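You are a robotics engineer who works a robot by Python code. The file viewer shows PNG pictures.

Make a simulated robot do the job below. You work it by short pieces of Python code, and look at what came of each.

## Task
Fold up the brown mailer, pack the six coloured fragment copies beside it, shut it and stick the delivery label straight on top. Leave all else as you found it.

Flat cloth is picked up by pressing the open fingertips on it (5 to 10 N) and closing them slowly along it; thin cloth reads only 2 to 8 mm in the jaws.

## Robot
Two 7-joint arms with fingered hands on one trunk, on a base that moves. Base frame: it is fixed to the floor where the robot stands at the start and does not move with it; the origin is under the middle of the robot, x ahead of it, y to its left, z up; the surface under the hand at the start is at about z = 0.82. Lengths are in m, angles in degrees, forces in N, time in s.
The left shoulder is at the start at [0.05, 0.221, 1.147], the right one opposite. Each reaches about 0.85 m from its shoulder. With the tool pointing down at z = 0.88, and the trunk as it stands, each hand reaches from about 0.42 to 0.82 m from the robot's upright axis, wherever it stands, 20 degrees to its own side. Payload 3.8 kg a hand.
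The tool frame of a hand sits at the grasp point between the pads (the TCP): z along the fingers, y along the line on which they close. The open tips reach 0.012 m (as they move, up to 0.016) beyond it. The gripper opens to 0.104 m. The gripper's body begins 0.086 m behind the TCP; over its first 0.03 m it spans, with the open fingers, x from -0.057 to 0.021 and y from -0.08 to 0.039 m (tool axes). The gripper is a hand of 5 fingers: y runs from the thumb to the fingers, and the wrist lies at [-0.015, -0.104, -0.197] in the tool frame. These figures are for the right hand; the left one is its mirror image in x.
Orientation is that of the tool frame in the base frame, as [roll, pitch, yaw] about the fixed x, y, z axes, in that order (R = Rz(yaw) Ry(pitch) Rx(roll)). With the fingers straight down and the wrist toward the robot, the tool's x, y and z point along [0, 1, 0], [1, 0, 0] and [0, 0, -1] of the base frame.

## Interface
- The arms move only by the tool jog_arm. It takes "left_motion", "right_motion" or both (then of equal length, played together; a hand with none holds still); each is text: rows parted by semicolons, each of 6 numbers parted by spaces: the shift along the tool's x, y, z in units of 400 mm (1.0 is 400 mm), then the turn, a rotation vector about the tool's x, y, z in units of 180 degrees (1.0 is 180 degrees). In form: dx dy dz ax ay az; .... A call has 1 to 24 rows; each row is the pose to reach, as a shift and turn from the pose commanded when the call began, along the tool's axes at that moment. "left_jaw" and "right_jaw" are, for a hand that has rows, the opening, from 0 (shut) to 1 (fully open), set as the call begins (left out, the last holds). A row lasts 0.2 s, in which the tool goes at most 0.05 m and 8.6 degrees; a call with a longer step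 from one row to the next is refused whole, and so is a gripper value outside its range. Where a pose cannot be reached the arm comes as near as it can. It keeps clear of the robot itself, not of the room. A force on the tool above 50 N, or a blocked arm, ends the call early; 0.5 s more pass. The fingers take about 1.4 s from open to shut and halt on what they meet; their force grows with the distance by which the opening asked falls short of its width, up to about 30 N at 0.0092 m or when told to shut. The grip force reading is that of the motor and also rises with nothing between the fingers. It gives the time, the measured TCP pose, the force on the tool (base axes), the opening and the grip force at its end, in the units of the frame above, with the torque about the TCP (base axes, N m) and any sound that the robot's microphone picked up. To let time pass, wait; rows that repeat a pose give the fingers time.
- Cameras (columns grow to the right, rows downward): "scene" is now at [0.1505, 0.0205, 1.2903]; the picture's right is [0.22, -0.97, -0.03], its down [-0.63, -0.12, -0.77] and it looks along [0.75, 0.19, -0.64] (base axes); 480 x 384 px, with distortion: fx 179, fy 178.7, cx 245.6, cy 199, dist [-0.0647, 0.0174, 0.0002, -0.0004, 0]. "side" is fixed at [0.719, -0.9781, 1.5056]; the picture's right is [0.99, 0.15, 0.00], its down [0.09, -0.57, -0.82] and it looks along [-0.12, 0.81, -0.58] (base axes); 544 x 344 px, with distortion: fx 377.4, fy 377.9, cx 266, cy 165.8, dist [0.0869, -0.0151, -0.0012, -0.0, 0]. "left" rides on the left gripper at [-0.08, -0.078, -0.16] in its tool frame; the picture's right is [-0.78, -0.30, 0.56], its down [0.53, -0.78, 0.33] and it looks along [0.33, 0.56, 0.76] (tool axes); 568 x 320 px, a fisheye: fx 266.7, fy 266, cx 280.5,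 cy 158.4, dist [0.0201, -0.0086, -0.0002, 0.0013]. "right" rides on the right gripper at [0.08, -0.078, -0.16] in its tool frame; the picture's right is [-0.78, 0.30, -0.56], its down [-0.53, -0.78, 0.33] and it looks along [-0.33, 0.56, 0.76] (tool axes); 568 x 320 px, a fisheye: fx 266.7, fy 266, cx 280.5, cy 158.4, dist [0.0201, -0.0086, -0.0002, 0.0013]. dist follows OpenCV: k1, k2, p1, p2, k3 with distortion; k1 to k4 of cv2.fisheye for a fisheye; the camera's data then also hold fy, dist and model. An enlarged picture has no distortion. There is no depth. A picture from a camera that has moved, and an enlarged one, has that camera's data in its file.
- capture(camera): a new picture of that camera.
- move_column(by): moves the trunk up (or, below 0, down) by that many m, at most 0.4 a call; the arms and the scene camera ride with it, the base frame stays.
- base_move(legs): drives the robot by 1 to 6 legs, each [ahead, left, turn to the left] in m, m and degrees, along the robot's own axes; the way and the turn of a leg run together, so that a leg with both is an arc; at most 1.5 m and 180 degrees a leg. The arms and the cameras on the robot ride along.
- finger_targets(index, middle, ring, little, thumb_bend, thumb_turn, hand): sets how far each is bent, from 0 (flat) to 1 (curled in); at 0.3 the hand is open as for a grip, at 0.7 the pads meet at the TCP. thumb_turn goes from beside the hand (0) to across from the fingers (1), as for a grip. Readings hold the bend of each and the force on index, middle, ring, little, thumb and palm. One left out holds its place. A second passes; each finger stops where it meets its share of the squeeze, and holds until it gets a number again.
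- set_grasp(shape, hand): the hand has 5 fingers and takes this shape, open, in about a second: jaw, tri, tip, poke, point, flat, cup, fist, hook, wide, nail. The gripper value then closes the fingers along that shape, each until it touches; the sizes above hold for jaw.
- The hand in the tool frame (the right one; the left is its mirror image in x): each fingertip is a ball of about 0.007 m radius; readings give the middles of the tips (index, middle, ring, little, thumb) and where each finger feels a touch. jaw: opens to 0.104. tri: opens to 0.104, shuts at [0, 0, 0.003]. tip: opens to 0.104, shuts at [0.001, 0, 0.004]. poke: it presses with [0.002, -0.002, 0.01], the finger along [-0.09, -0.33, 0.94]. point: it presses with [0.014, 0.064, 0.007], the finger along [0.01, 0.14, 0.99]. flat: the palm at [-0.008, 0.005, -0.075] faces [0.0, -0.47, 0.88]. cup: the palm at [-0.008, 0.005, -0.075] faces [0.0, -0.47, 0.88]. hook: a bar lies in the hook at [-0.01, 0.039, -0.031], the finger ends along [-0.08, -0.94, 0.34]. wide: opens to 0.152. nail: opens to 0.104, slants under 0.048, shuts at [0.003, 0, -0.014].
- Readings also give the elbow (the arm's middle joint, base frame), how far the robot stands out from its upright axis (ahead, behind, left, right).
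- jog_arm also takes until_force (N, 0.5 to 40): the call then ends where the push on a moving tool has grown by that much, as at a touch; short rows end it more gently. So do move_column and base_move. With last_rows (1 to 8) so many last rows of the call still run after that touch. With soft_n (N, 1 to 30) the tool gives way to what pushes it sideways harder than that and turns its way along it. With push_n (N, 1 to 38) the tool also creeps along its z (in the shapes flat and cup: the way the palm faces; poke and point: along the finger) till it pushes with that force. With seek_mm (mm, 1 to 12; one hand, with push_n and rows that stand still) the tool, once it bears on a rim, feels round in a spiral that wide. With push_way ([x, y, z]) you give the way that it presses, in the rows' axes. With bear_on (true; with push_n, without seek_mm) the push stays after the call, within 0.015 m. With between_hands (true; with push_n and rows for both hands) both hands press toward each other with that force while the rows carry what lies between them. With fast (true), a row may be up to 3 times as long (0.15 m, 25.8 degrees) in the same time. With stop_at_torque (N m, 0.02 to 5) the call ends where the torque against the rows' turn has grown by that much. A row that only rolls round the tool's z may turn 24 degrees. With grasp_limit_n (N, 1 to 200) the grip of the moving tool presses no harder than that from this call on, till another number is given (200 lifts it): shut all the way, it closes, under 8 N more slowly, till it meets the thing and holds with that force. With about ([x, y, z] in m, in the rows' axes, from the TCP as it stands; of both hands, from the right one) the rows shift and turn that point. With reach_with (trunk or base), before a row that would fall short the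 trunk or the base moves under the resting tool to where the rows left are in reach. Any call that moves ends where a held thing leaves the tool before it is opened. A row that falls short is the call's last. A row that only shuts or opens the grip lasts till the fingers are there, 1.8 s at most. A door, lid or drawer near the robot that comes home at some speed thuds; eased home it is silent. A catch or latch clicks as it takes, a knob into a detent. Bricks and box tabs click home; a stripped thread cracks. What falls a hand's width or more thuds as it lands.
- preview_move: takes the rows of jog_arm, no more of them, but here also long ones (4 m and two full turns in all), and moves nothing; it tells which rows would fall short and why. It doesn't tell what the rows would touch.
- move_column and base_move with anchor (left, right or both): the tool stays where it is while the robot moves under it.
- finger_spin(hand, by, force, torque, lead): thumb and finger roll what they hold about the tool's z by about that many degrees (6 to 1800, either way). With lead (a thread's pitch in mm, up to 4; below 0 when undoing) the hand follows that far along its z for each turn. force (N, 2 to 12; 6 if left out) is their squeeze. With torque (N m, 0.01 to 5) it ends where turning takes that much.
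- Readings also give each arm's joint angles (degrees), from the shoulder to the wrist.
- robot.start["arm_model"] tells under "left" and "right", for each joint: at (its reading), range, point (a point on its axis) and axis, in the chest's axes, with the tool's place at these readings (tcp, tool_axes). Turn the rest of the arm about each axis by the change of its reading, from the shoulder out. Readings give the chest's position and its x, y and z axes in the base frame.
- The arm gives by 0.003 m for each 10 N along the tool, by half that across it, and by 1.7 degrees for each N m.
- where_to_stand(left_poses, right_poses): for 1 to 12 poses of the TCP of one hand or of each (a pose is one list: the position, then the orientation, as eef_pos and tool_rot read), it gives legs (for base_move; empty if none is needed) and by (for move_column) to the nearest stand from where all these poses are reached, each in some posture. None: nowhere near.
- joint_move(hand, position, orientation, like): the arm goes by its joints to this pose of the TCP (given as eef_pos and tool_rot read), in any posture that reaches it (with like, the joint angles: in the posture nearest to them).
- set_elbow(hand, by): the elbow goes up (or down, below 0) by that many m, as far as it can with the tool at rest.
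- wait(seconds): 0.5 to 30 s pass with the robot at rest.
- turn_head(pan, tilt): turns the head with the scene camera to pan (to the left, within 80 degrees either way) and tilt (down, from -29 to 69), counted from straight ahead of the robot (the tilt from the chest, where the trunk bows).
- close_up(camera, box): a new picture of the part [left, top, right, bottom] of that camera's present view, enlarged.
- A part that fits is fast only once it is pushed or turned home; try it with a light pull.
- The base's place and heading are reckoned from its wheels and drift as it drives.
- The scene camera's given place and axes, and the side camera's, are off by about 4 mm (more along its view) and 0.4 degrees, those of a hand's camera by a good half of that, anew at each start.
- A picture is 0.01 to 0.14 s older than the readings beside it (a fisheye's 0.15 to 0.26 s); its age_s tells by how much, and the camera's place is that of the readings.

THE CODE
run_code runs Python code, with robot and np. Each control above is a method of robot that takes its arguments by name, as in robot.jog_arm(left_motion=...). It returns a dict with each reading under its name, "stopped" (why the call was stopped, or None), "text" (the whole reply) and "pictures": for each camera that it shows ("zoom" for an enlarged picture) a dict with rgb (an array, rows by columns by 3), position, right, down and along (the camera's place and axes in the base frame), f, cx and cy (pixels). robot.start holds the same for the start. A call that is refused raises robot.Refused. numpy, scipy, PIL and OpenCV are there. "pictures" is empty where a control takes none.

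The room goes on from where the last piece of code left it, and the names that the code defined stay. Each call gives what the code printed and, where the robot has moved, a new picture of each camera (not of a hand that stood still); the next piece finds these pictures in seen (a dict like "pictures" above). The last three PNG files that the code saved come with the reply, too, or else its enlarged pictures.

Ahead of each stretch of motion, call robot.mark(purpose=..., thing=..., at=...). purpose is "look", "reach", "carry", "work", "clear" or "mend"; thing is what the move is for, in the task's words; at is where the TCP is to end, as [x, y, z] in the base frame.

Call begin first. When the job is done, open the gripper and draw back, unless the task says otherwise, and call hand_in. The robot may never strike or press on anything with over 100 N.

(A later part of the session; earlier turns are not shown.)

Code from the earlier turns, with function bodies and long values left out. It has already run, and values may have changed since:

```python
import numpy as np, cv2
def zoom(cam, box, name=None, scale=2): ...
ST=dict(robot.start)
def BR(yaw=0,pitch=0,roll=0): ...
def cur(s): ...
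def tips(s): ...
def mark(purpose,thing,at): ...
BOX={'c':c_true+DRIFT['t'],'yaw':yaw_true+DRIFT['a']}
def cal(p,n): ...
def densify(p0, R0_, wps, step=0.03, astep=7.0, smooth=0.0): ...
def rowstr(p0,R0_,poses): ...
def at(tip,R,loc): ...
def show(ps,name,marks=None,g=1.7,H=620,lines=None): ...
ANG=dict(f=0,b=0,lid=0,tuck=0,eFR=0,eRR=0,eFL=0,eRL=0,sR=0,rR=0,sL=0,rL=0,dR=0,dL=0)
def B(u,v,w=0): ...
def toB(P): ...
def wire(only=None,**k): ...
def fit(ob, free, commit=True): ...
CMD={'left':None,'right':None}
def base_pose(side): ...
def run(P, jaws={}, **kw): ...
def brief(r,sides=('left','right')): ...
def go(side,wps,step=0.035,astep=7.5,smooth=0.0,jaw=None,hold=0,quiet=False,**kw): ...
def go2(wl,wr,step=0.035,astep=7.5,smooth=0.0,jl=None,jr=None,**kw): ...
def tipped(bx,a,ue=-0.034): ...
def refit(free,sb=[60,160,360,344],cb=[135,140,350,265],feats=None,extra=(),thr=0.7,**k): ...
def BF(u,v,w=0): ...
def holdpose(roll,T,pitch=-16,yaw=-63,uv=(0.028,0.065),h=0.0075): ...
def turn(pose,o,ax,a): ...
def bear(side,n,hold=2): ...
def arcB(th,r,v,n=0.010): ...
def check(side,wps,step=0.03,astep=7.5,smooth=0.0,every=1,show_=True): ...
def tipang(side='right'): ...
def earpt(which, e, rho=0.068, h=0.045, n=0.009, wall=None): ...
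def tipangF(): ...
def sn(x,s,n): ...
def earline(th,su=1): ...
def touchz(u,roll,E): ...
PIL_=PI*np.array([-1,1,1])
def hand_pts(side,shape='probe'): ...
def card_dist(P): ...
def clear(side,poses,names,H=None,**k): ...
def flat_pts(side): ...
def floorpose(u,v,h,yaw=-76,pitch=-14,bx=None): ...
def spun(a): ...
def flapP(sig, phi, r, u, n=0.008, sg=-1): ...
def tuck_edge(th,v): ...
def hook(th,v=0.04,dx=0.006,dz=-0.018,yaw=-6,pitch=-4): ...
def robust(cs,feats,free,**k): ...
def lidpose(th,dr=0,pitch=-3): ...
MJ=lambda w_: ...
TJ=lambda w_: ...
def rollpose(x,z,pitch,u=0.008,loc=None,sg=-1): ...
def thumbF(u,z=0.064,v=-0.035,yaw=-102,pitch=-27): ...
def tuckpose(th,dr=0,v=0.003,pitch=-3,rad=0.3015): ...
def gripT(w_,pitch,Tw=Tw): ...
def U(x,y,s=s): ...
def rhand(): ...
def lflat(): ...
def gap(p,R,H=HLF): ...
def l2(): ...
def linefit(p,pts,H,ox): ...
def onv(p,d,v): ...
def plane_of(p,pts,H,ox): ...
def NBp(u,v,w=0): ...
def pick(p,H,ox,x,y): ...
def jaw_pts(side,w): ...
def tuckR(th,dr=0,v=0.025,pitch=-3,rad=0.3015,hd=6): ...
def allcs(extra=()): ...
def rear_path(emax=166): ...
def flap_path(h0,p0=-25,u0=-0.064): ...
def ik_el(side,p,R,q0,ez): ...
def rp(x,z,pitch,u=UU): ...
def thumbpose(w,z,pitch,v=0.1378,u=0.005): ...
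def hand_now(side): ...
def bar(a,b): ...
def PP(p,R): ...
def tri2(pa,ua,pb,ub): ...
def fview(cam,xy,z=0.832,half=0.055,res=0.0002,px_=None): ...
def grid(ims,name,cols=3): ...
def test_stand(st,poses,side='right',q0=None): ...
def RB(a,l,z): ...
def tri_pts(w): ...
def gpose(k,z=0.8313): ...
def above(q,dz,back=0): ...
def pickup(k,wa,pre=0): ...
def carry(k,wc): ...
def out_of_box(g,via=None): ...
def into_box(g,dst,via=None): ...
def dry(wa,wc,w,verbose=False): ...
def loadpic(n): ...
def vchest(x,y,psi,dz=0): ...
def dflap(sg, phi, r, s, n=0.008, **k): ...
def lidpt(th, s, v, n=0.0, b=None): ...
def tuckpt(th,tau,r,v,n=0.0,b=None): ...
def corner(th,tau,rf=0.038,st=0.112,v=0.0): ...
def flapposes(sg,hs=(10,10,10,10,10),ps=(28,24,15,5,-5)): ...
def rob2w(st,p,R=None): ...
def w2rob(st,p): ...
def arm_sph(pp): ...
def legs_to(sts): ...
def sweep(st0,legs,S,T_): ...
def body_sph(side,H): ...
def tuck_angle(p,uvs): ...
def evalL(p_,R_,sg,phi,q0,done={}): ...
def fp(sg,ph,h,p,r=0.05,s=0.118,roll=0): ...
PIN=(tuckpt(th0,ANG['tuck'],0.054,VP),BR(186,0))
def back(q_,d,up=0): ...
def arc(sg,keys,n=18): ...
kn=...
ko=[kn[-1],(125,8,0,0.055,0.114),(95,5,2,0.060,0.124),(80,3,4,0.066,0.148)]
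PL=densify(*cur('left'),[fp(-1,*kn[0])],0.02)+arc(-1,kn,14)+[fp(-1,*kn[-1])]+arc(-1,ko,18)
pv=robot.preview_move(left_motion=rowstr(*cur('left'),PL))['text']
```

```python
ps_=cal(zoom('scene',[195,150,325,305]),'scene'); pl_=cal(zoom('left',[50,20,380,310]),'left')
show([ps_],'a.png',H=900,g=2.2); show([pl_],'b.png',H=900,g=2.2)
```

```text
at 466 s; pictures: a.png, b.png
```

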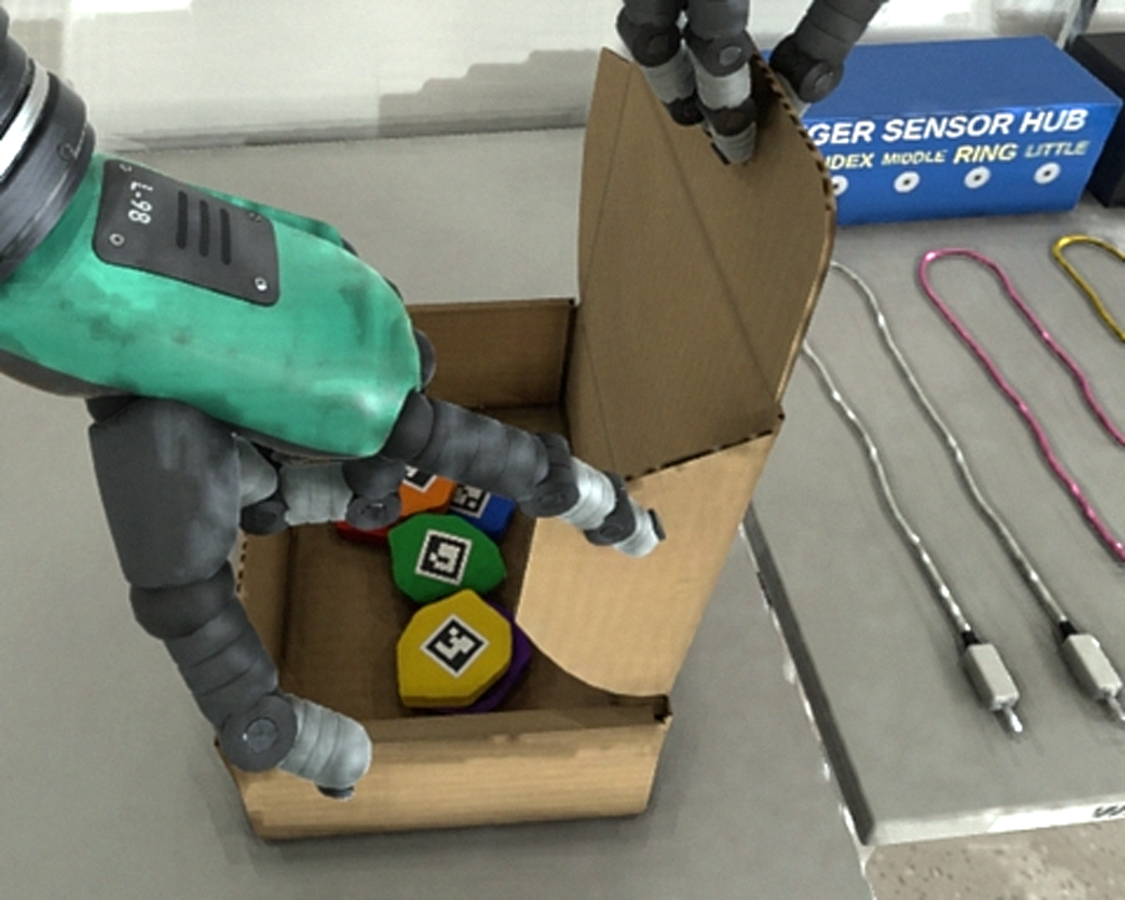

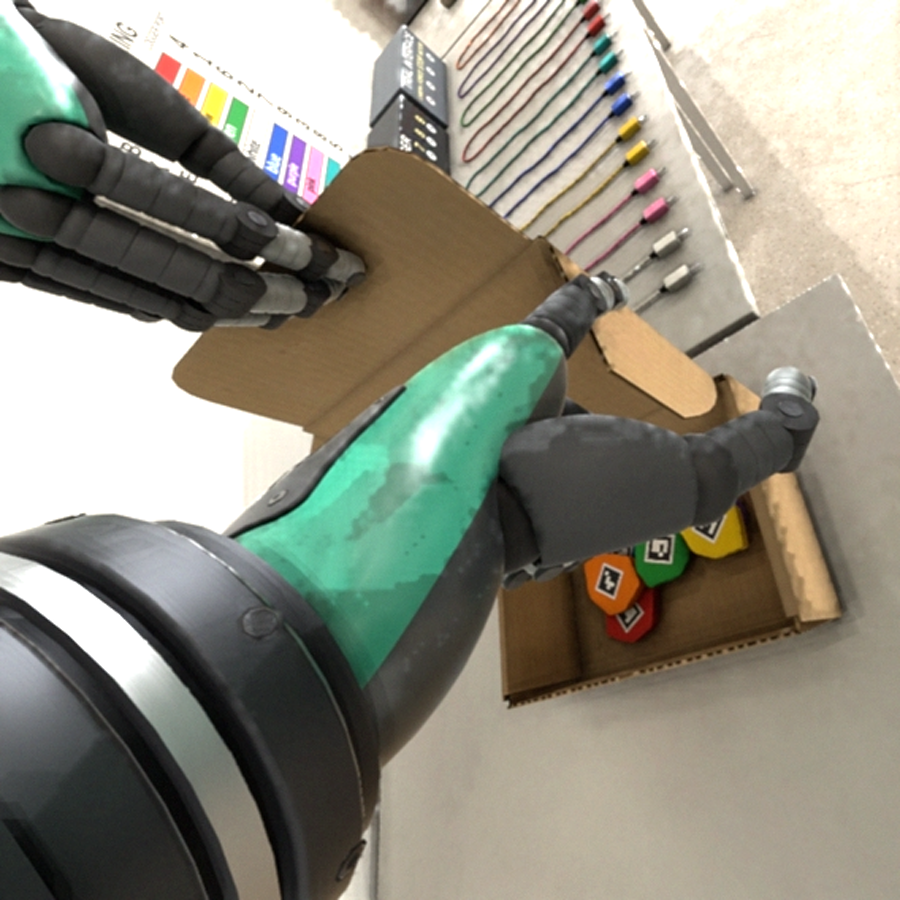

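```python
ANG['dR']=90
ob=[(ps_,pick(ps_,900,0,*uv),pn,P) for uv,pn,P in [((260,838),'oR',(-0.086,-0.129)),((646,812),'oR',(0.086,-0.129)),((664,724),'oR',(0.086,-0.211)),((783,416),'lid',(0.332,-0.118)),((516,621),'dR',(0.239,-0.19)),((603,48),'dL',(0.3,0.19)),((573,298),'oL',(0.086,0.211)),((216,738),'front',(-0.165,-0.1263))]]
ob+=[(pl_,pick(pl_,900,0,*uv),pn,P) for uv,pn,P in [((542,238),'lid',(0.332,-0.118)),((610,372),'dR',(0.3,-0.19)),((685,418),'dR',(0.239,-0.19)),((303,430),'lid',(0.332,0.118)),((508,707),'front',(-0.165,0.1263)),((800,632),'front',(-0.165,-0.1263)),((841,617),'oR',(-0.086,-0.129))]]
fit(ob,['x','y','yaw','b','dR','dL','f','lid'])
th0=180-ANG['b']-ANG['lid']
RHs=body_sph('right',jaw_pts('right',0.002))
kf=[(-42,20,14,0.055,0.118),(0,16,14,0.053,0.118),(45,8,10,0.052,0.116),(90,0,4,0.05,0.114),(130,0,-4,0.05,0.112),(163,4,-10,0.05,0.112)]
q=ST['left_joint angles']
for k_,pa in zip(kf,(ANG['dL'],22,50,90,130,163)): q,t=evalL(*fp(1,*k_),1,pa,q); print(k_[0],t)
f0=fp(1,*kf[0]); preF=back(f0,0.06,0.008)
tr=[at(B(0.005,-0.09,0.262),BR(6,6),PIL_),at(B(0.0,0.06,0.275),BR(14,10),PIL_),at(B(0.04,0.15,0.275),BR(19,14),PIL_),preF]
q=ST['left_joint angles']
for p_ in densify(*cur('left'),tr+[f0],0.035,8,0.7): q,t=evalL(*p_,1,ANG['dL'],q); print(np.round(toB(p_[0]+p_[1]@PIL_),3),t)
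```

```text
fit {'c': array([ 0.5776, -0.6381,  0.8222]), 'yaw': -95.14, 'pitch': 0.0, 'roll': 0.0} {'b': 82.6, 'dR': 84.3, 'dL': -0.3, 'f': 84.9, 'lid': 4.6} res [3.1 1.5 0.9 2.4 2.4 4.8 2.3 2.8 1.5 1.8 1.4 1.3 1.2 2.  2.5]
-42 R 0.014 pan 0.013 flap idx 0.003 rest 0.010(41) ik 0.0000[110, 8, -95, 51, 110, -74, -25][ 0.48 -0.41  1.2 ]
0 R 0.062 pan 0.042 flap idx -0.002 rest 0.019(41) ik 0.0000[108, 8, -93, 42, 112, -78, -37][ 0.48 -0.41  1.2 ]
45 R 0.120 pan 0.046 flap idx -0.002 rest 0.030(41) ik 0.0000[106, 15, -90, 46, 114, -79, -49][ 0.48 -0.37  1.19]
90 R 0.151 pan 0.044 flap idx 0.002 rest 0.041(41) ik 0.0000[103, 24, -87, 57, 118, -77, -56][ 0.48 -0.33  1.17]
130 R 0.131 pan 0.037 flap idx 0.002 rest 0.057(41) ik 0.0000[98, 34, -85, 73, 120, -69, -53][ 0.46 -0.28  1.15]
163 R 0.113 pan 0.016 flap idx 0.002 rest 0.066(41) ik 0.0000[95, 40, -84, 85, 120, -58, -47][ 0.45 -0.25  1.13]
[ 0.034 -0.122  0.245] R 0.101 pan 0.017 flap idx 0.243 rest 0.239(43) ik 0.0000[119, 61, -90, 130, 114, -66, -10][ 0.38 -0.16  1.2 ]
[ 0.014 -0.099  0.256] R 0.095 pan 0.041 flap idx 0.228 rest 0.234(43) ik 0.0000[118, 61, -89, 124, 118, -70, -17][ 0.38 -0.16  1.2 ]
[ 0.005 -0.068  0.264] R 0.088 pan 0.070 flap idx 0.204 rest 0.221(42) ik 0.0000[118, 59, -89, 117, 118, -73, -20][ 0.39 -0.17  1.21]
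[ 0.003 -0.03   0.267] R 0.082 pan 0.092 flap idx 0.173 rest 0.202(42) ik 0.0000[118, 55, -90, 109, 118, -74, -22][ 0.4  -0.19  1.21]
[0.002 0.008 0.27 ] R 0.082 pan 0.093 flap idx 0.145 rest 0.187(42) ik 0.0000[118, 50, -90, 101, 117, -76, -23][ 0.41 -0.2   1.22]
[0.002 0.045 0.274] R 0.090 pan 0.093 flap idx 0.122 rest 0.175(41) ik 0.0000[118, 45, -91, 92, 116, -78, -25][ 0.43 -0.22  1.22]
[0.01  0.081 0.275] R 0.102 pan 0.085 flap idx 0.099 rest 0.159(41) ik 0.0000[118, 39, -92, 83, 116, -79, -27][ 0.44 -0.25  1.23]
[0.025 0.115 0.275] R 0.118 pan 0.070 flap idx 0.078 rest 0.142(41) ik 0.0000[118, 31, -93, 71, 115, -81, -28][ 0.45 -0.29  1.23]
[0.043 0.143 0.272] R 0.114 pan 0.059 flap idx 0.063 rest 0.126(41) ik 0.0000[117, 23, -93, 60, 115, -82, -29][ 0.46 -0.33  1.24]
[0.072 0.146 0.264] R 0.091 pan 0.037 flap idx 0.036 rest 0.097(41) ik 0.0000[116, 19, -94, 57, 114, -81, -28][ 0.47 -0.35  1.23]
[0.102 0.144 0.25 ] R 0.057 pan 0.020 flap idx 0.011 rest 0.064(41) ik 0.0000[115, 15, -94, 57, 114, -78, -25][ 0.47 -0.37  1.23]
[0.125 0.147 0.226] R 0.029 pan 0.016 flap idx 0.007 rest 0.034(41) ik 0.0000[113, 12, -95, 55, 113, -76, -25][ 0.47 -0.39  1.22]
[0.144 0.153 0.197] R 0.014 pan 0.013 flap idx 0.003 rest 0.010(41) ik 0.0000[110, 8, -96, 51, 112, -73, -25][ 0.47 -0.41  1.2 ]
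at 466 s; pictures: none, as the robot has not moved
```

```python
kf=[(-38,15,15,0.057,0.119),(0,13,14,0.054,0.117),(45,8,10,0.052,0.116),(90,2,4,0.05,0.114),(130,2,-4,0.05,0.112),(165,6,-10,0.05,0.112)]
f0=fp(1,*kf[0]); preF=back(f0,0.055,0.008)
tr=[at(B(0.015,-0.09,0.262),BR(8,6),PIL_),at(B(0.012,0.06,0.272),BR(13,10),PIL_),at(B(0.05,0.145,0.272),BR(15,14),PIL_),preF]
PL=densify(*cur('left'),tr,0.035,8,0.7)
q=ST['left_joint angles']
for p_ in PL[-4:]+[f0,fp(1,*kf[1])]: q,t=evalL(*p_,1,ANG['dL'],q); print(np.round(toB(p_[0]+p_[1]@PIL_),3),t)
pv=robot.preview_move(left_motion=rowstr(*cur('left'),PL+[f0]+arc(1,kf,20)))['text']; print(len(PL),pv[:200])
if pv.startswith('every row'):
    mark('reach','far dust flap of the mailer',PL[-1][0])
    r=run({'left':PL}); brief(r); print(np.round((cur('left')[0]-PL[-1][0])*1000,1))
    ps_=cal(zoom('scene',[195,110,335,305]),'scene'); pl_=cal(zoom('left',[130,0,400,250]),'left')
    show([ps_,pl_],'a.png',H=700,lines=wire(only=['front','back','lid','tuck','dL','dR','oL','oR']),g=2.0)
```

```text
[0.034 0.109 0.272] R 0.109 pan 0.061 flap idx 0.069 rest 0.132(41) ik 0.0000[116, 30, -91, 71, 115, -81, -30][ 0.46 -0.3   1.23]
[0.051 0.137 0.27 ] R 0.112 pan 0.049 flap idx 0.055 rest 0.118(41) ik 0.0000[116, 22, -92, 58, 115, -83, -34][ 0.47 -0.34  1.23]
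[0.077 0.148 0.262] R 0.094 pan 0.035 flap idx 0.032 rest 0.092(41) ik 0.0000[115, 15, -92, 50, 114, -83, -35][ 0.47 -0.37  1.23]
[0.109 0.151 0.249] R 0.063 pan 0.027 flap idx 0.013 rest 0.060(41) ik 0.0000[114, 9, -93, 44, 114, -83, -35][ 0.47 -0.4   1.22]
[0.142 0.157 0.198] R 0.029 pan 0.021 flap idx 0.004 rest 0.011(41) ik 0.0000[109, 3, -94, 40, 113, -78, -36][ 0.47 -0.43  1.2 ]
[0.109 0.172 0.198] R 0.071 pan 0.044 flap idx -0.005 rest 0.045(41) ik 0.0000[108, 5, -93, 36, 113, -80, -43][ 0.47 -0.42  1.19]
11 every row is in reach
left fingertips at the last pose, as now bent (base frame): [[0.644, -0.724, 1.017], [0.664, -0.613, 1.023], [0.678, -0.61, 1.027], [0.689, -0.609, 1.032], [0.597, -0.639, 0.998]
t 468.4 stopped None
  left [0.7131, -0.6612, 1.0712] [-164.9, 0.0, 9.8] F [0.5, 0.4, -0.5] w 0.084 g 0.0 ff [0.0, 0.0, 0.1, 0.1, 0.0, 0.1] q [113, 8, -92, 44, 113, -83, -35]
  right [0.5345, -0.7402, 1.1217] [179.6, 0.3, -173.2] F [-0.1, -0.5, 7.4] w 0.0 g 20.1 ff [14.8, 3.2, 2.3, 0.1, 20.1, 0.1] q [102, 44, -68, 94, 124, -90, -47]
  > right_still pressing with: 8
  > right_touch: [[0.0061, 0.0011, 0.0054], [-0.0095, -0.0006, 0.004], [-0.0264, -0.0038, 0.0012], -, [0.0002, -0.0027, 0.0023]]
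[ 0.3 -0.  -2.1]
at 468 s; pictures: scene, left, side, a.png
```

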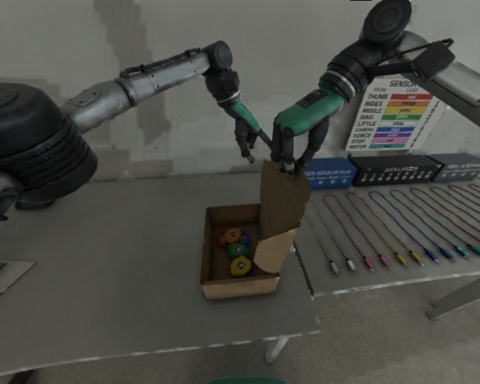

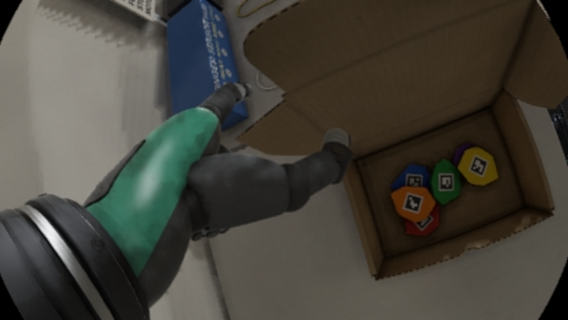

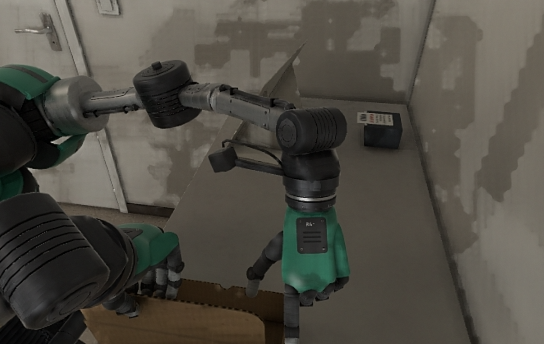

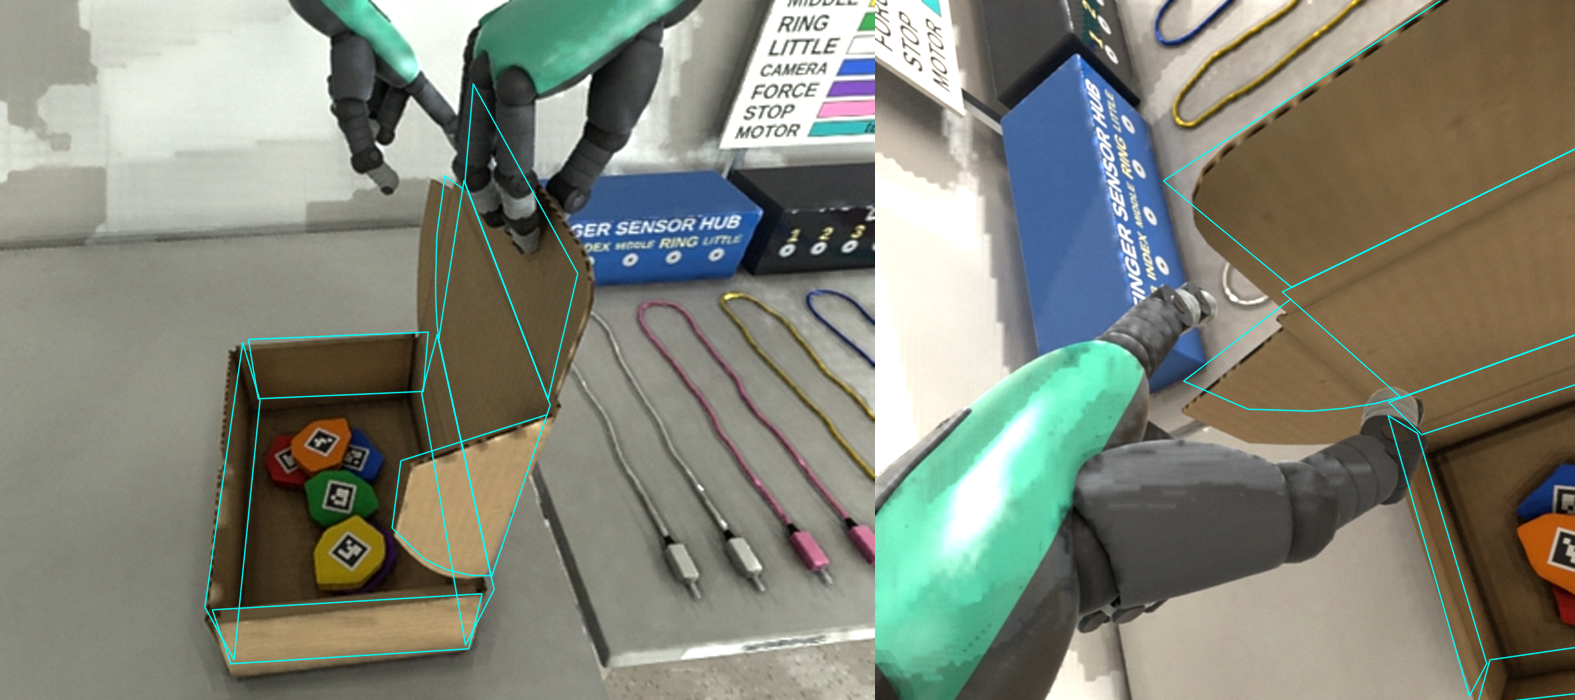

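```python
ob=[(ps_,pick(ps_,700,0,*uv),pn,P) for uv,pn,P in [((231,676),'oR',(-0.086,-0.129)),((472,650),'oR',(0.086,-0.129)),((485,598),'oR',(0.086,-0.211)),((560,405),'lid',(0.332,-0.118)),((410,465),'dR',(0.3,-0.19)),((394,540),'dR',(0.239,-0.19)),((430,179),'dL',(0.3,0.19)),((419,333),'oL',(0.086,0.211)),((232,350),'front',(-0.165,0.1263)),((206,618),'front',(-0.165,-0.1263))]]
ob+=[(pl_,pick(pl_,700,875,*uv),pn,P) for uv,pn,P in [((1277,319),'lid',(0.332,0.118)),((1183,411),'dL',(0.3,0.19)),((1243,440),'dL',(0.239,0.19))]]
fit(ob,['x','y','yaw','b','dR','dL','f','lid'])
ps_=cal(zoom('scene',[195,110,335,305]),'scene'); pl_=cal(zoom('left',[200,0,568,300]),'left')
show([ps_,pl_],'a.png',H=700,lines=wire(only=['front','back','lid','tuck','dL','dR','oL','oR']),g=2.0)
print(np.round(toB(tips('left')[0]),3),np.round(toB(tips('right')),3))
```

```text
fit {'c': array([ 0.5742, -0.634 ,  0.8222]), 'yaw': -92.31, 'pitch': 0.0, 'roll': 0.0} {'b': 88.5, 'dR': 79.1, 'dL': 0.1, 'f': 85.1, 'lid': -4.8} res [1.4 2.  3.5 2.2 1.6 1.4 3.5 2.3 1.8 0.9 3.8 2.3 5.8]
[0.121 0.149 0.248] [[ 0.103 -0.043  0.296]
 [ 0.102 -0.025  0.296]
 [ 0.102 -0.008  0.3  ]
 [ 0.1    0.005  0.312]
 [ 0.116 -0.034  0.297]]
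at 468 s; pictures: a.png
```

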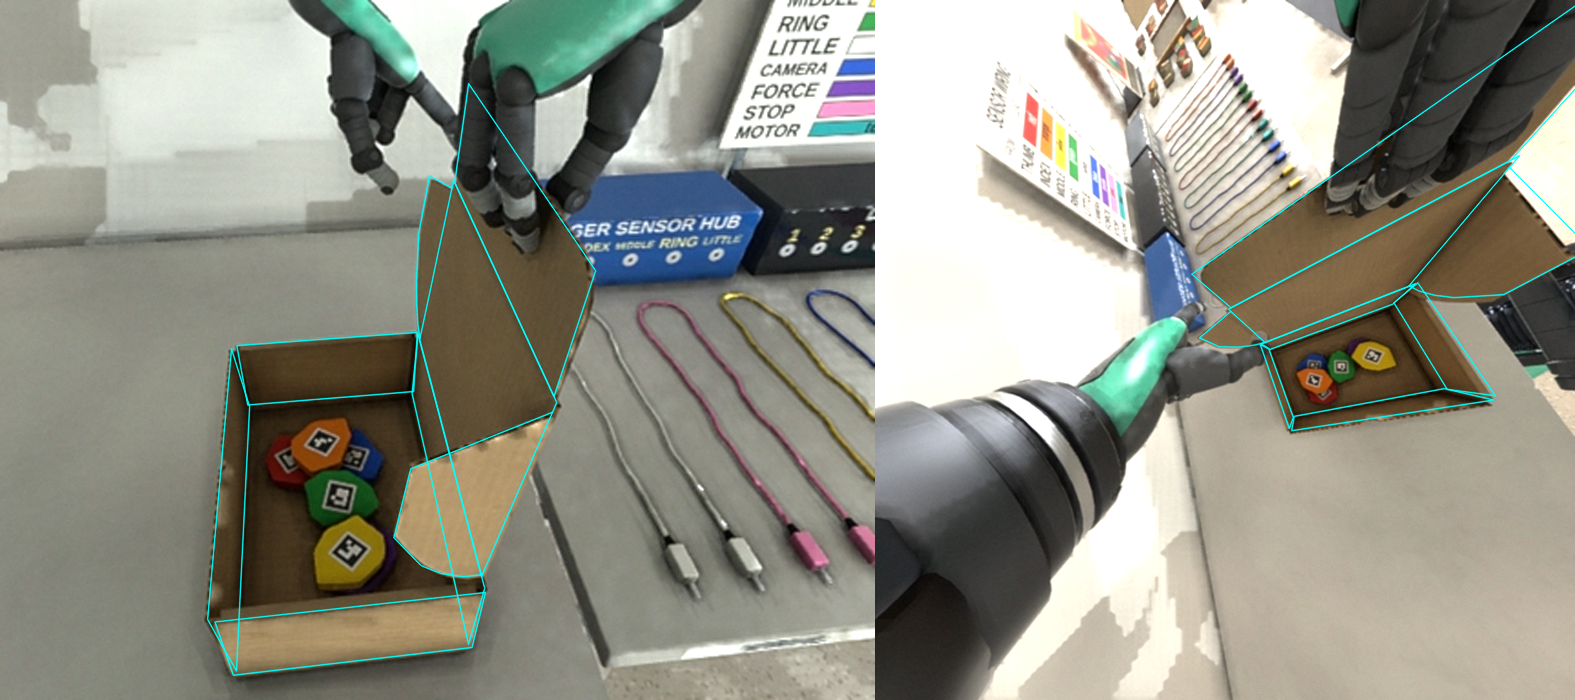

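```python
th0=180-ANG['b']-ANG['lid']; RHs=body_sph('right',jaw_pts('right',0.002))
kf=[(-38,13,15,0.057,0.119),(0,11,14,0.056,0.117),(45,6,10,0.057,0.116),(90,0,4,0.057,0.114),(130,0,-4,0.054,0.112),(171,4,-10,0.052,0.112)]
ko=[kf[-1],(130,2,-10,0.058,0.112),(98,2,-10,0.066,0.116),(85,4,-10,0.09,0.122)]
q=ST['left_joint angles']
for k_,pa in zip(kf,(0,22,50,90,130,171)): q,t=evalL(*fp(1,*k_),1,pa,q); print(k_[0],t)
PL=densify(*cur('left'),[fp(1,*kf[0])],0.02)+arc(1,kf,15)+[fp(1,*kf[-1])]+arc(1,ko,18)
pv=robot.preview_move(left_motion=rowstr(*cur('left'),PL))['text']; print(len(PL),pv[:200])
if pv.startswith('every row'):
    mark('work','far dust flap of the mailer',PL[-1][0])
    r=run({'left':PL}); brief(r); print(np.round((cur('left')[0]-PL[-1][0])*1000,1))
    ps_=cal(zoom('scene',[195,110,335,305]),'scene'); pl_=cal(zoom('left',[140,0,460,280]),'left')
    show([ps_,pl_],'a.png',H=700,lines=wire(only=['front','back','lid','tuck','dL','dR','oL','oR'],dL=90),g=2.0)
```

```text
-38 R 0.037 pan 0.023 flap idx 0.002 rest 0.012(41) ik 0.0000[108, 5, -94, 42, 112, -77, -35][ 0.47 -0.42  1.2 ]
0 R 0.081 pan 0.047 flap idx -0.002 rest 0.018(41) ik 0.0000[107, 7, -93, 38, 113, -79, -43][ 0.48 -0.41  1.2 ]
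45 R 0.134 pan 0.051 flap idx -0.002 rest 0.036(41) ik 0.0000[106, 18, -91, 48, 114, -78, -49][ 0.48 -0.36  1.19]
90 R 0.154 pan 0.051 flap idx 0.002 rest 0.047(41) ik 0.0000[103, 29, -88, 63, 117, -75, -52][ 0.47 -0.3   1.17]
130 R 0.131 pan 0.040 flap idx 0.002 rest 0.058(41) ik 0.0000[98, 38, -86, 78, 119, -66, -50][ 0.46 -0.26  1.15]
171 R 0.109 pan 0.010 flap idx 0.002 rest 0.065(41) ik 0.0000[95, 42, -86, 89, 118, -54, -42][ 0.45 -0.24  1.14]
24 every row is in reach
left fingertips at the last pose, as now bent (base frame): [[0.71, -0.652, 1.039], [0.728, -0.541, 1.044], [0.742, -0.538, 1.048], [0.753, -0.537, 1.053], [0.662, -0.568, 1.019]
t 473.7 stopped None
  left [0.7181, -0.5604, 0.9959] [170.2, 0.1, 1.9] F [0.6, 0.0, -0.6] w 0.0851 g 0.0 ff [0.1, 0.0, 0.0, 0.0, 0.1, 0.0] q [96, 40, -82, 69, 124, -67, -57]
  right [0.5327, -0.7396, 1.1132] [179.4, 0.4, -172.5] F [-1.2, -1.3, 7.3] w 0.0 g 20.0 ff [10.2, 6.5, 4.3, 0.1, 20.2, 0.0] q [101, 44, -68, 94, 124, -90, -47]
  > right_still pressing with: 8
  > right_touch: [[0.0062, 0.0007, 0.005], [-0.0113, -0.0004, 0.0052], [-0.0275, -0.0004, 0.0005], -, [0.0069, -0.0031, 0.0025]]
[ 0.6 -0.1  0.9]
at 474 s; pictures: scene, right, left, side, a.png
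```

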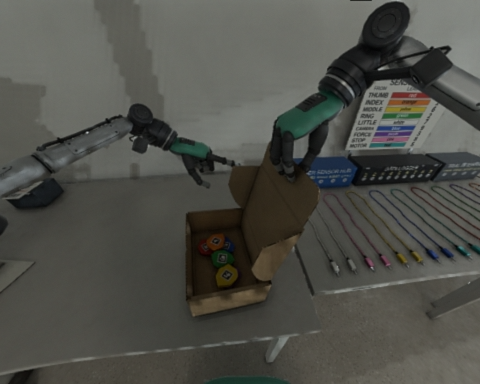

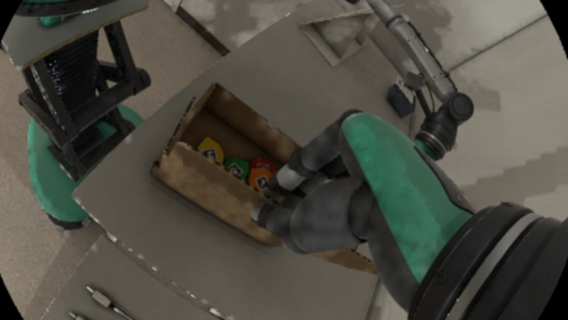

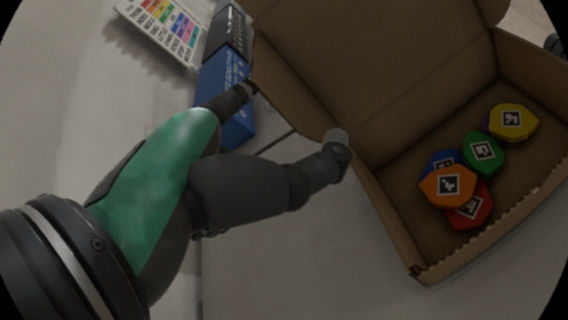

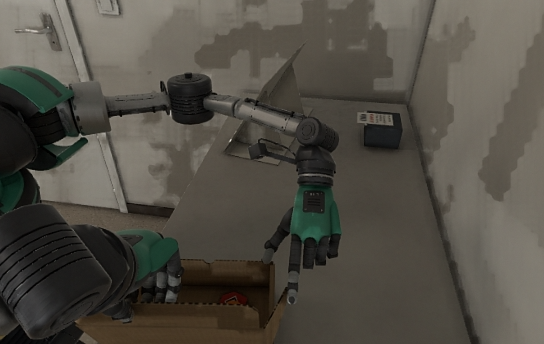

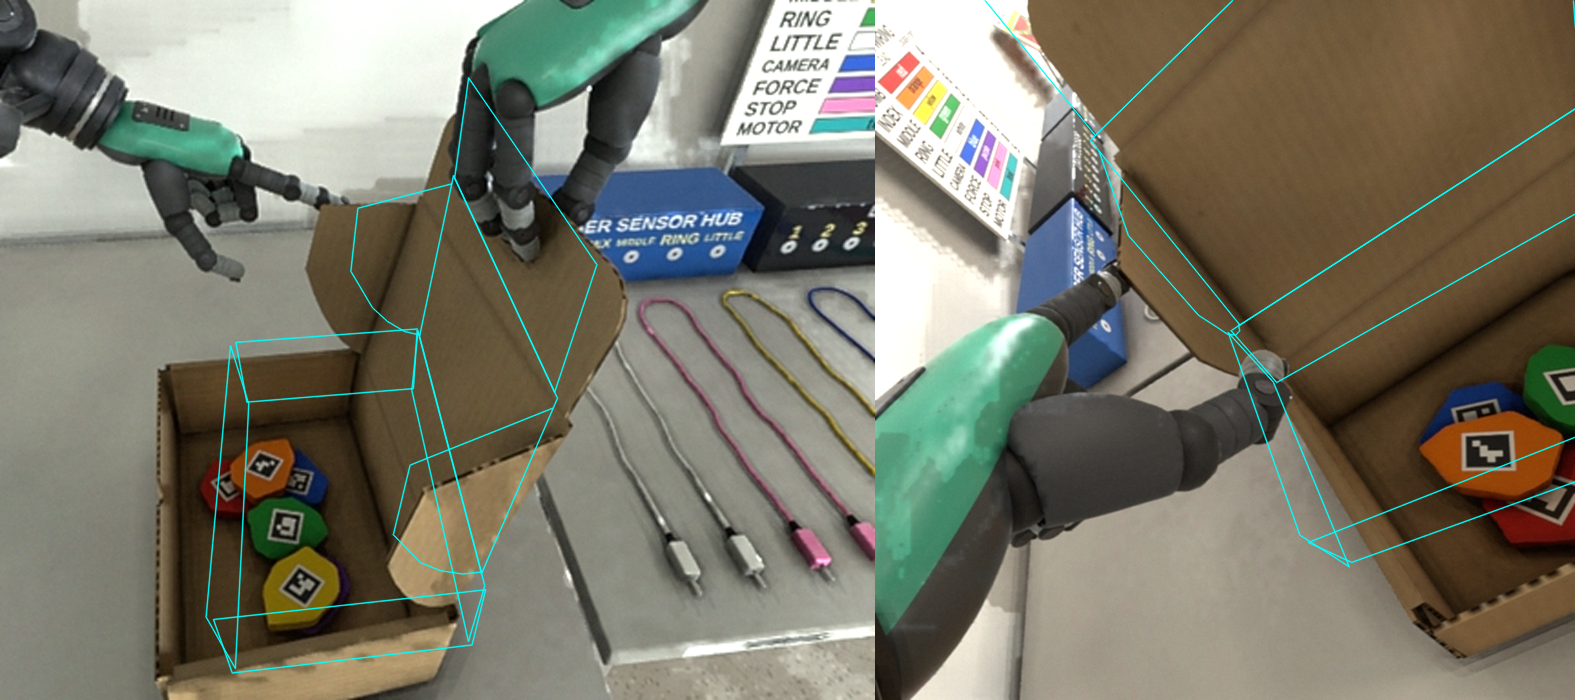

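```python
ps_=cal(zoom('scene',[175,140,335,322]),'scene'); pl_=cal(zoom('left',[220,0,568,300]),'left'); pr_=cal(zoom('right',[130,70,400,290]),'right')
show([ps_],'a.png',H=900,g=2.2); show([pl_,pr_],'b.png',H=760,g=2.2)
```

```text
at 474 s; pictures: a.png, b.png
```

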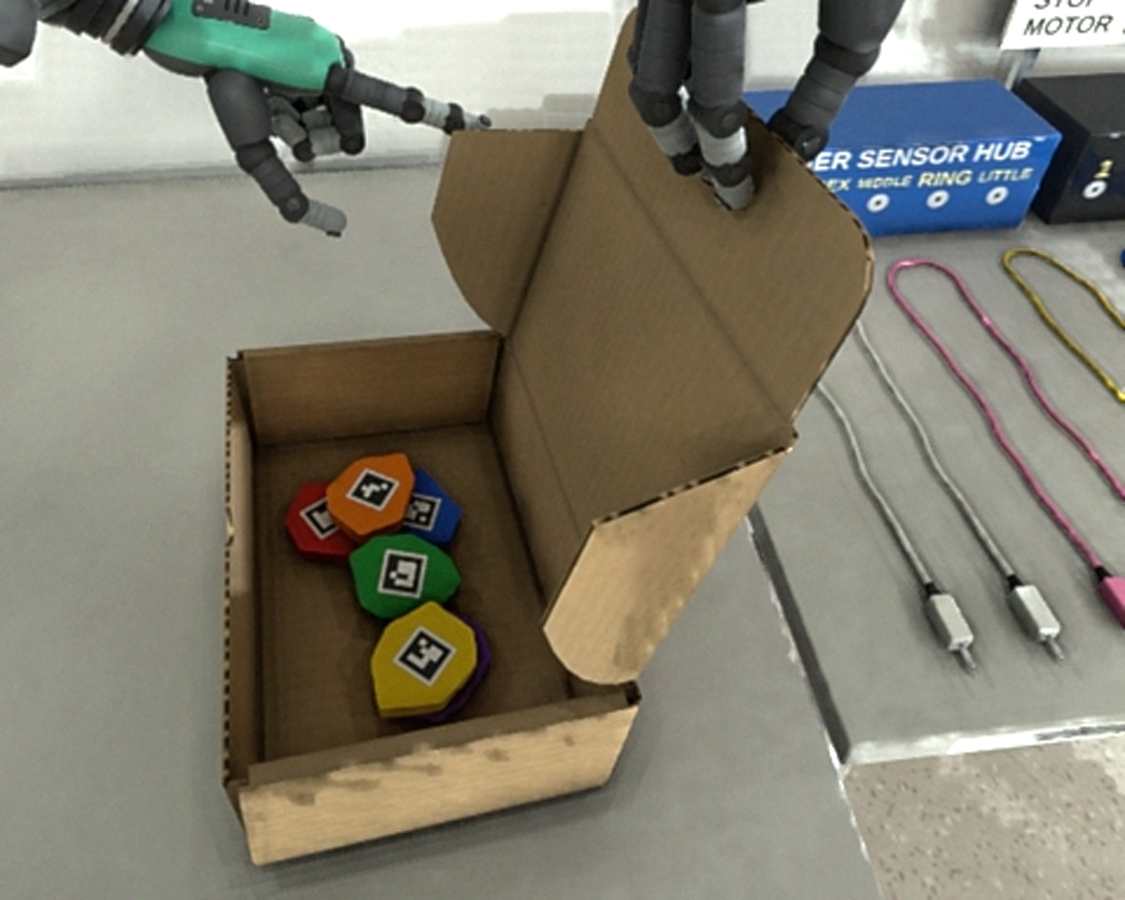

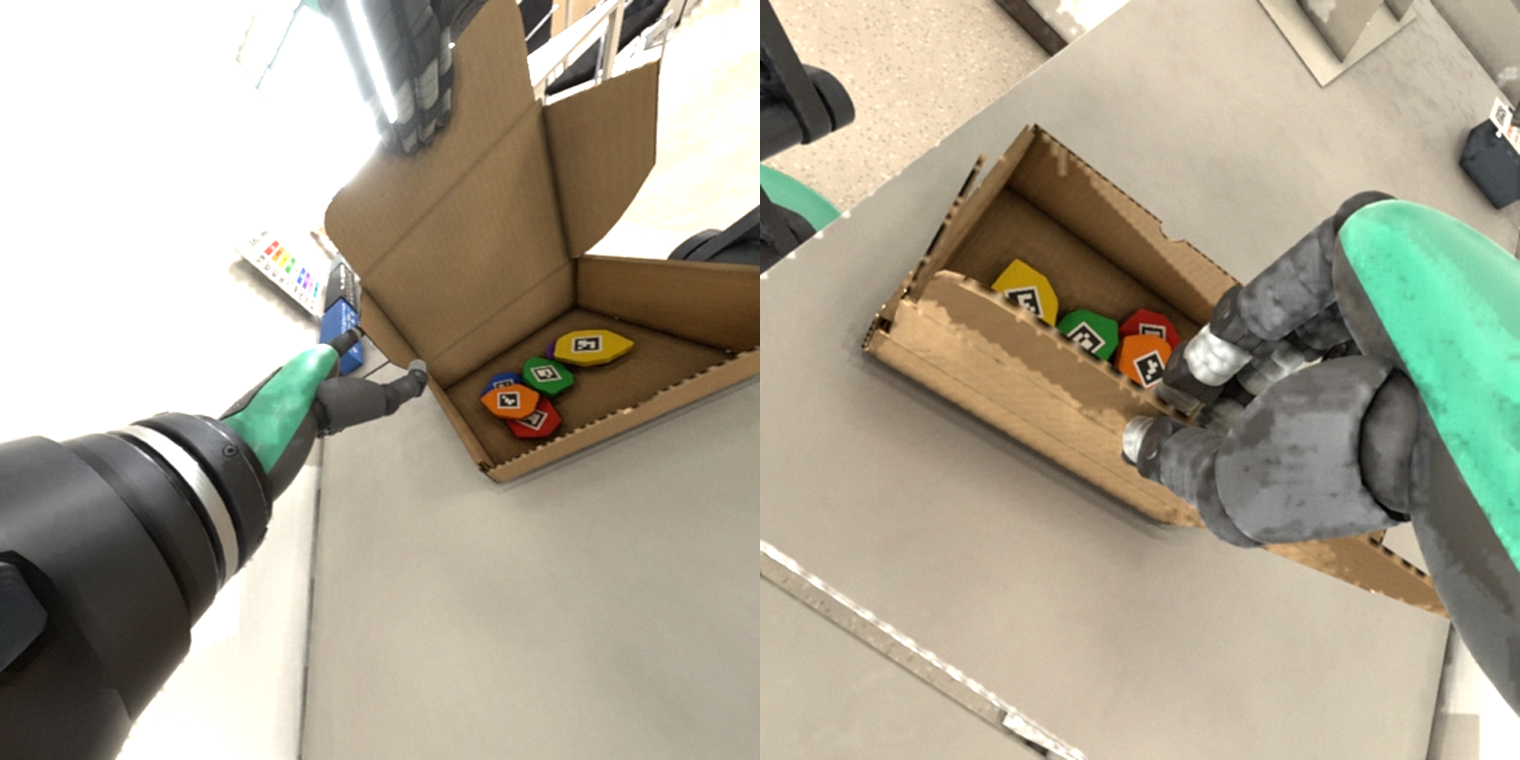

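```python
ANG['dL']=85
ob=[(ps_,pick(ps_,900,0,*uv),pn,P) for uv,pn,P in [((254,865),'oR',(-0.086,-0.129)),((607,783),'oR',(0.086,-0.129)),((637,704),'oR',(0.086,-0.211)),((239,792),'oR',(-0.086,-0.211)),((797,435),'lid',(0.332,-0.118)),((594,523),'dR',(0.3,-0.19)),((543,626),'dR',(0.239,-0.19)),((453,130),'dL',(0.3,0.19)),((432,214),'dL',(0.239,0.19)),((588,120),'lid',(0.332,0.118)),((501,331),'oL',(0.086,0.211)),((229,358),'front',(-0.165,0.1263)),((225,782),'front',(-0.165,-0.1263))]]
ob+=[(pl_,pick(pl_,760,0,*uv),pn,P) for uv,pn,P in [((541,99),'lid',(0.332,-0.118)),((660,60),'dR',(0.3,-0.19)),((657,163),'dR',(0.239,-0.19)),((358,277),'lid',(0.332,0.118)),((486,473),'front',(-0.165,0.1263))]]
ob+=[(pr_,pick(pr_,760,760,*uv),pn,P) for uv,pn,P in [((982,156),'dR',(0.3,-0.19)),((1035,125),'front',(-0.165,-0.1263)),((864,347),'oR',(0.086,-0.129))]]
fit(ob,['x','y','yaw','b','dR','dL','f','lid','pitch'])
print(tuck_angle(ps_,[pick(ps_,900,0,790,155),pick(ps_,900,0,840,205)]))
print(np.round(toB(tips('left')[0]),3),np.round(toB(tips('right')),3))
show([ps_],'a.png',H=900,lines=wire(only=['front','back','lid','tuck','dL','dR','oL','oR']),g=2.0)
```

```text
fit {'c': array([ 0.5496, -0.5871,  0.8222]), 'yaw': -85.22, 'pitch': 3.23, 'roll': 0.0} {'b': 85.2, 'dR': 80.6, 'dL': 66.9, 'f': 84.7, 'lid': -8.0} res [3.1 2.4 4.4 2.5 2.7 1.6 1.9 2.  2.1 2.  1.6 5.4 2.6 1.8 1.3 2.3 7.7 1.3 4.2 4.  5.1]
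[np.float64(2.75), np.float64(1.75)]
[0.066 0.15  0.221] [[ 0.129 -0.036  0.295]
 [ 0.13  -0.018  0.296]
 [ 0.13  -0.002  0.298]
 [ 0.131  0.012  0.311]
 [ 0.143 -0.036  0.296]]
at 474 s; pictures: a.png
```

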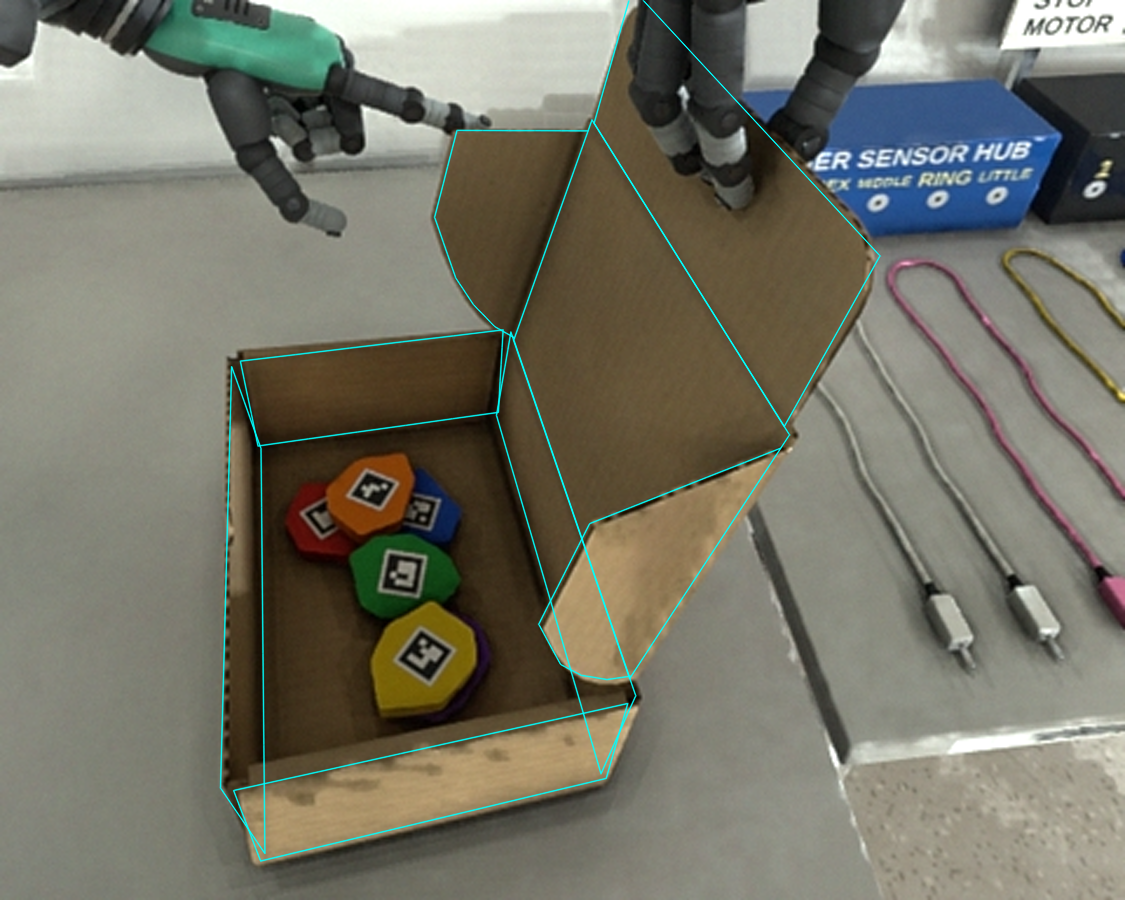

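```python
fit(ob,['x','y','z','yaw','b','dR','dL','f','lid','pitch','roll'])
print(np.round([B(0.084,-0.129),B(0.084,0.129),B(-0.084,-0.129),B(-0.084,0.129)],4))
print(np.round(toB(tips('left')[0]),3),np.round(toB(tips('right')),3))
show([ps_],'a.png',H=900,lines=wire(only=['front','back','lid','tuck','dL','dR','oL','oR']),g=2.0)
```

```text
fit {'c': array([ 0.5484, -0.5851,  0.8277]), 'yaw': -84.64, 'pitch': 5.45, 'roll': 0.54} {'b': 85.4, 'dR': 82.5, 'dL': 67.6, 'f': 84.9, 'lid': -5.5} res [2.  2.7 2.1 2.  1.2 1.1 1.6 1.1 1.  2.4 3.  0.5 1.4 0.7 1.4 2.5 4.5 1.4 4.4 4.2 4.4]
[[ 0.4277 -0.6803  0.8185]
 [ 0.6846 -0.6564  0.821 ]
 [ 0.4121 -0.5138  0.8345]
 [ 0.669  -0.4899  0.8369]]
[0.062 0.153 0.217] [[ 0.12  -0.034  0.295]
 [ 0.121 -0.016  0.295]
 [ 0.121  0.001  0.298]
 [ 0.121  0.015  0.311]
 [ 0.133 -0.034  0.297]]
at 474 s; pictures: a.png
```

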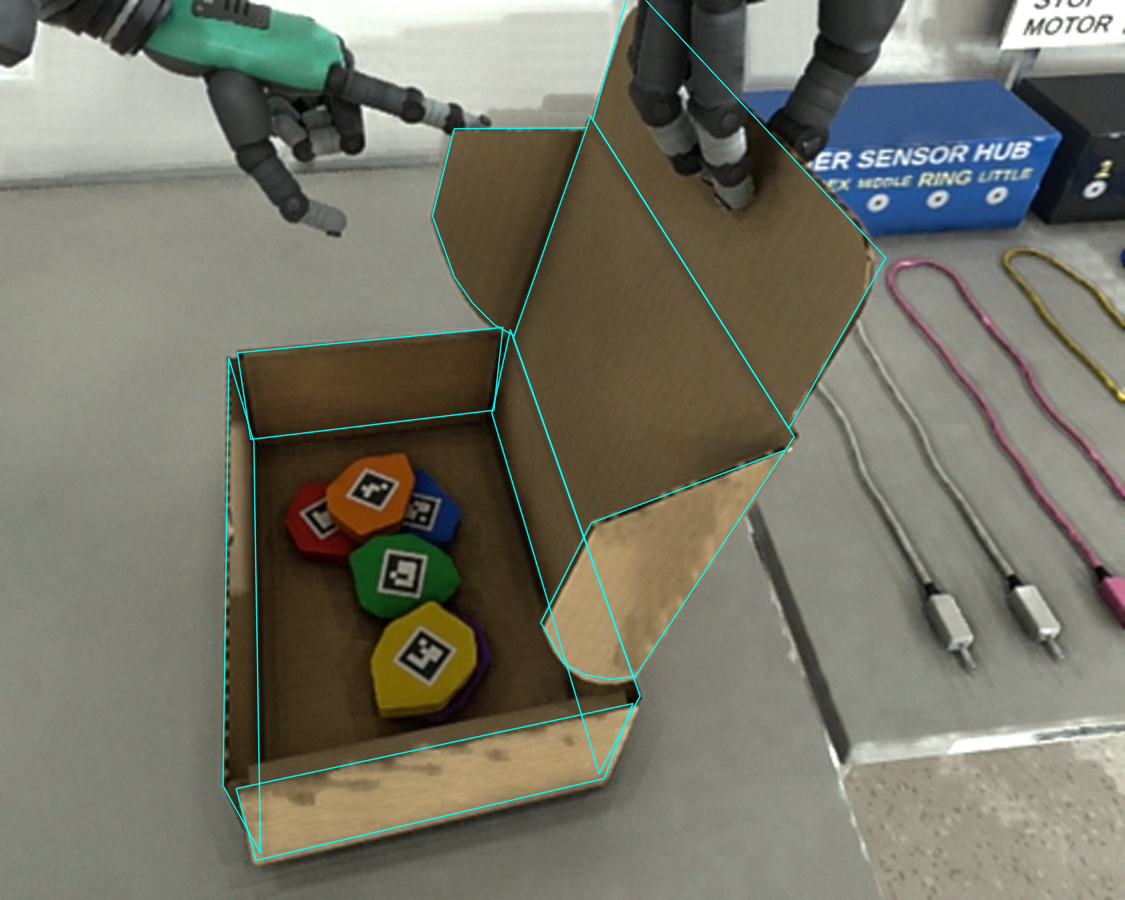

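```python
be=B(0.084,0); BOX.update(pitch=0,roll=0); BOX['c']=np.array([be[0],be[1],0.8222])-0.084*np.array([np.cos(np.radians(BOX['yaw'])),np.sin(np.radians(BOX['yaw'])),0])
p_,R_=cur('right'); b0=toB(p_); print(b0,BOX)
L=np.hypot(b0[0]-0.084,b0[2]); a0=np.arctan2(b0[0]-0.084,b0[2]); a1=np.radians(2.0)
PR=[(B(0.084+L*np.sin(a),b0[1],L*np.cos(a)+0.0005*i/5),R_) for i,a in enumerate(np.linspace(a0,a1,6))][1:]
mark('mend','mailer, set flat again by its tuck flap',PR[-1][0])
CMD['right']=(p_,R_)
r=run({'right':PR},push_n=6,bear_on=True,push_way=[float(x) for x in R_.T@np.array([0,0,-1.])]); brief(r); print(np.round(toB(tips('right')),3))
ANG.update(b=86.5,lid=2,tuck=2)
ps_=cal(zoom('scene',[175,140,335,322]),'scene'); pl_=cal(zoom('left',[220,0,568,300]),'left')
show([ps_],'a.png',H=900,lines=wire(only=['front','back','lid','tuck','dL','dR','oL','oR']),g=2.0); show([pl_],'b.png',H=760,g=2.0,lines=wire(only=['front','back','lid','tuck','dL','dR','oL','oR']))
```

```text
[ 0.1527 -0.03    0.291 ] {'c': array([ 0.5483, -0.5847,  0.8222]), 'yaw': np.float64(-84.64344441394358), 'pitch': 0, 'roll': 0}
t 475.3 stopped None
  left [0.7197, -0.5615, 0.997] [170.0, 0.1, 1.8] F [-0.2, 0.5, -0.7] w 0.084 g 0.0 ff [0.0, 0.1, 0.0, 0.0, 0.0, 0.0] q [96, 40, -82, 69, 124, -67, -57]
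  right [0.5286, -0.6816, 1.1218] [179.8, 0.5, -172.4] F [-1.0, 0.0, 9.2] w 0.0 g 19.8 ff [7.8, 5.0, 4.7, 2.1, 20.1, 0.1] q [103, 36, -68, 95, 122, -87, -40]
  > right_still pressing with: 6
  > right_touch: [[0.0058, 0.0004, 0.0046], [-0.0101, 0.0006, 0.0039], [-0.0283, -0.0005, -0.0006], [-0.0438, -0.0025, -0.0118], [0.0069, -0.0035, 0.0026]]
[[ 0.089 -0.035  0.296]
 [ 0.09  -0.017  0.297]
 [ 0.089 -0.001  0.3  ]
 [ 0.091  0.016  0.312]
 [ 0.103 -0.035  0.297]]
at 475 s; pictures: scene, right, left, side, a.png, b.png
```

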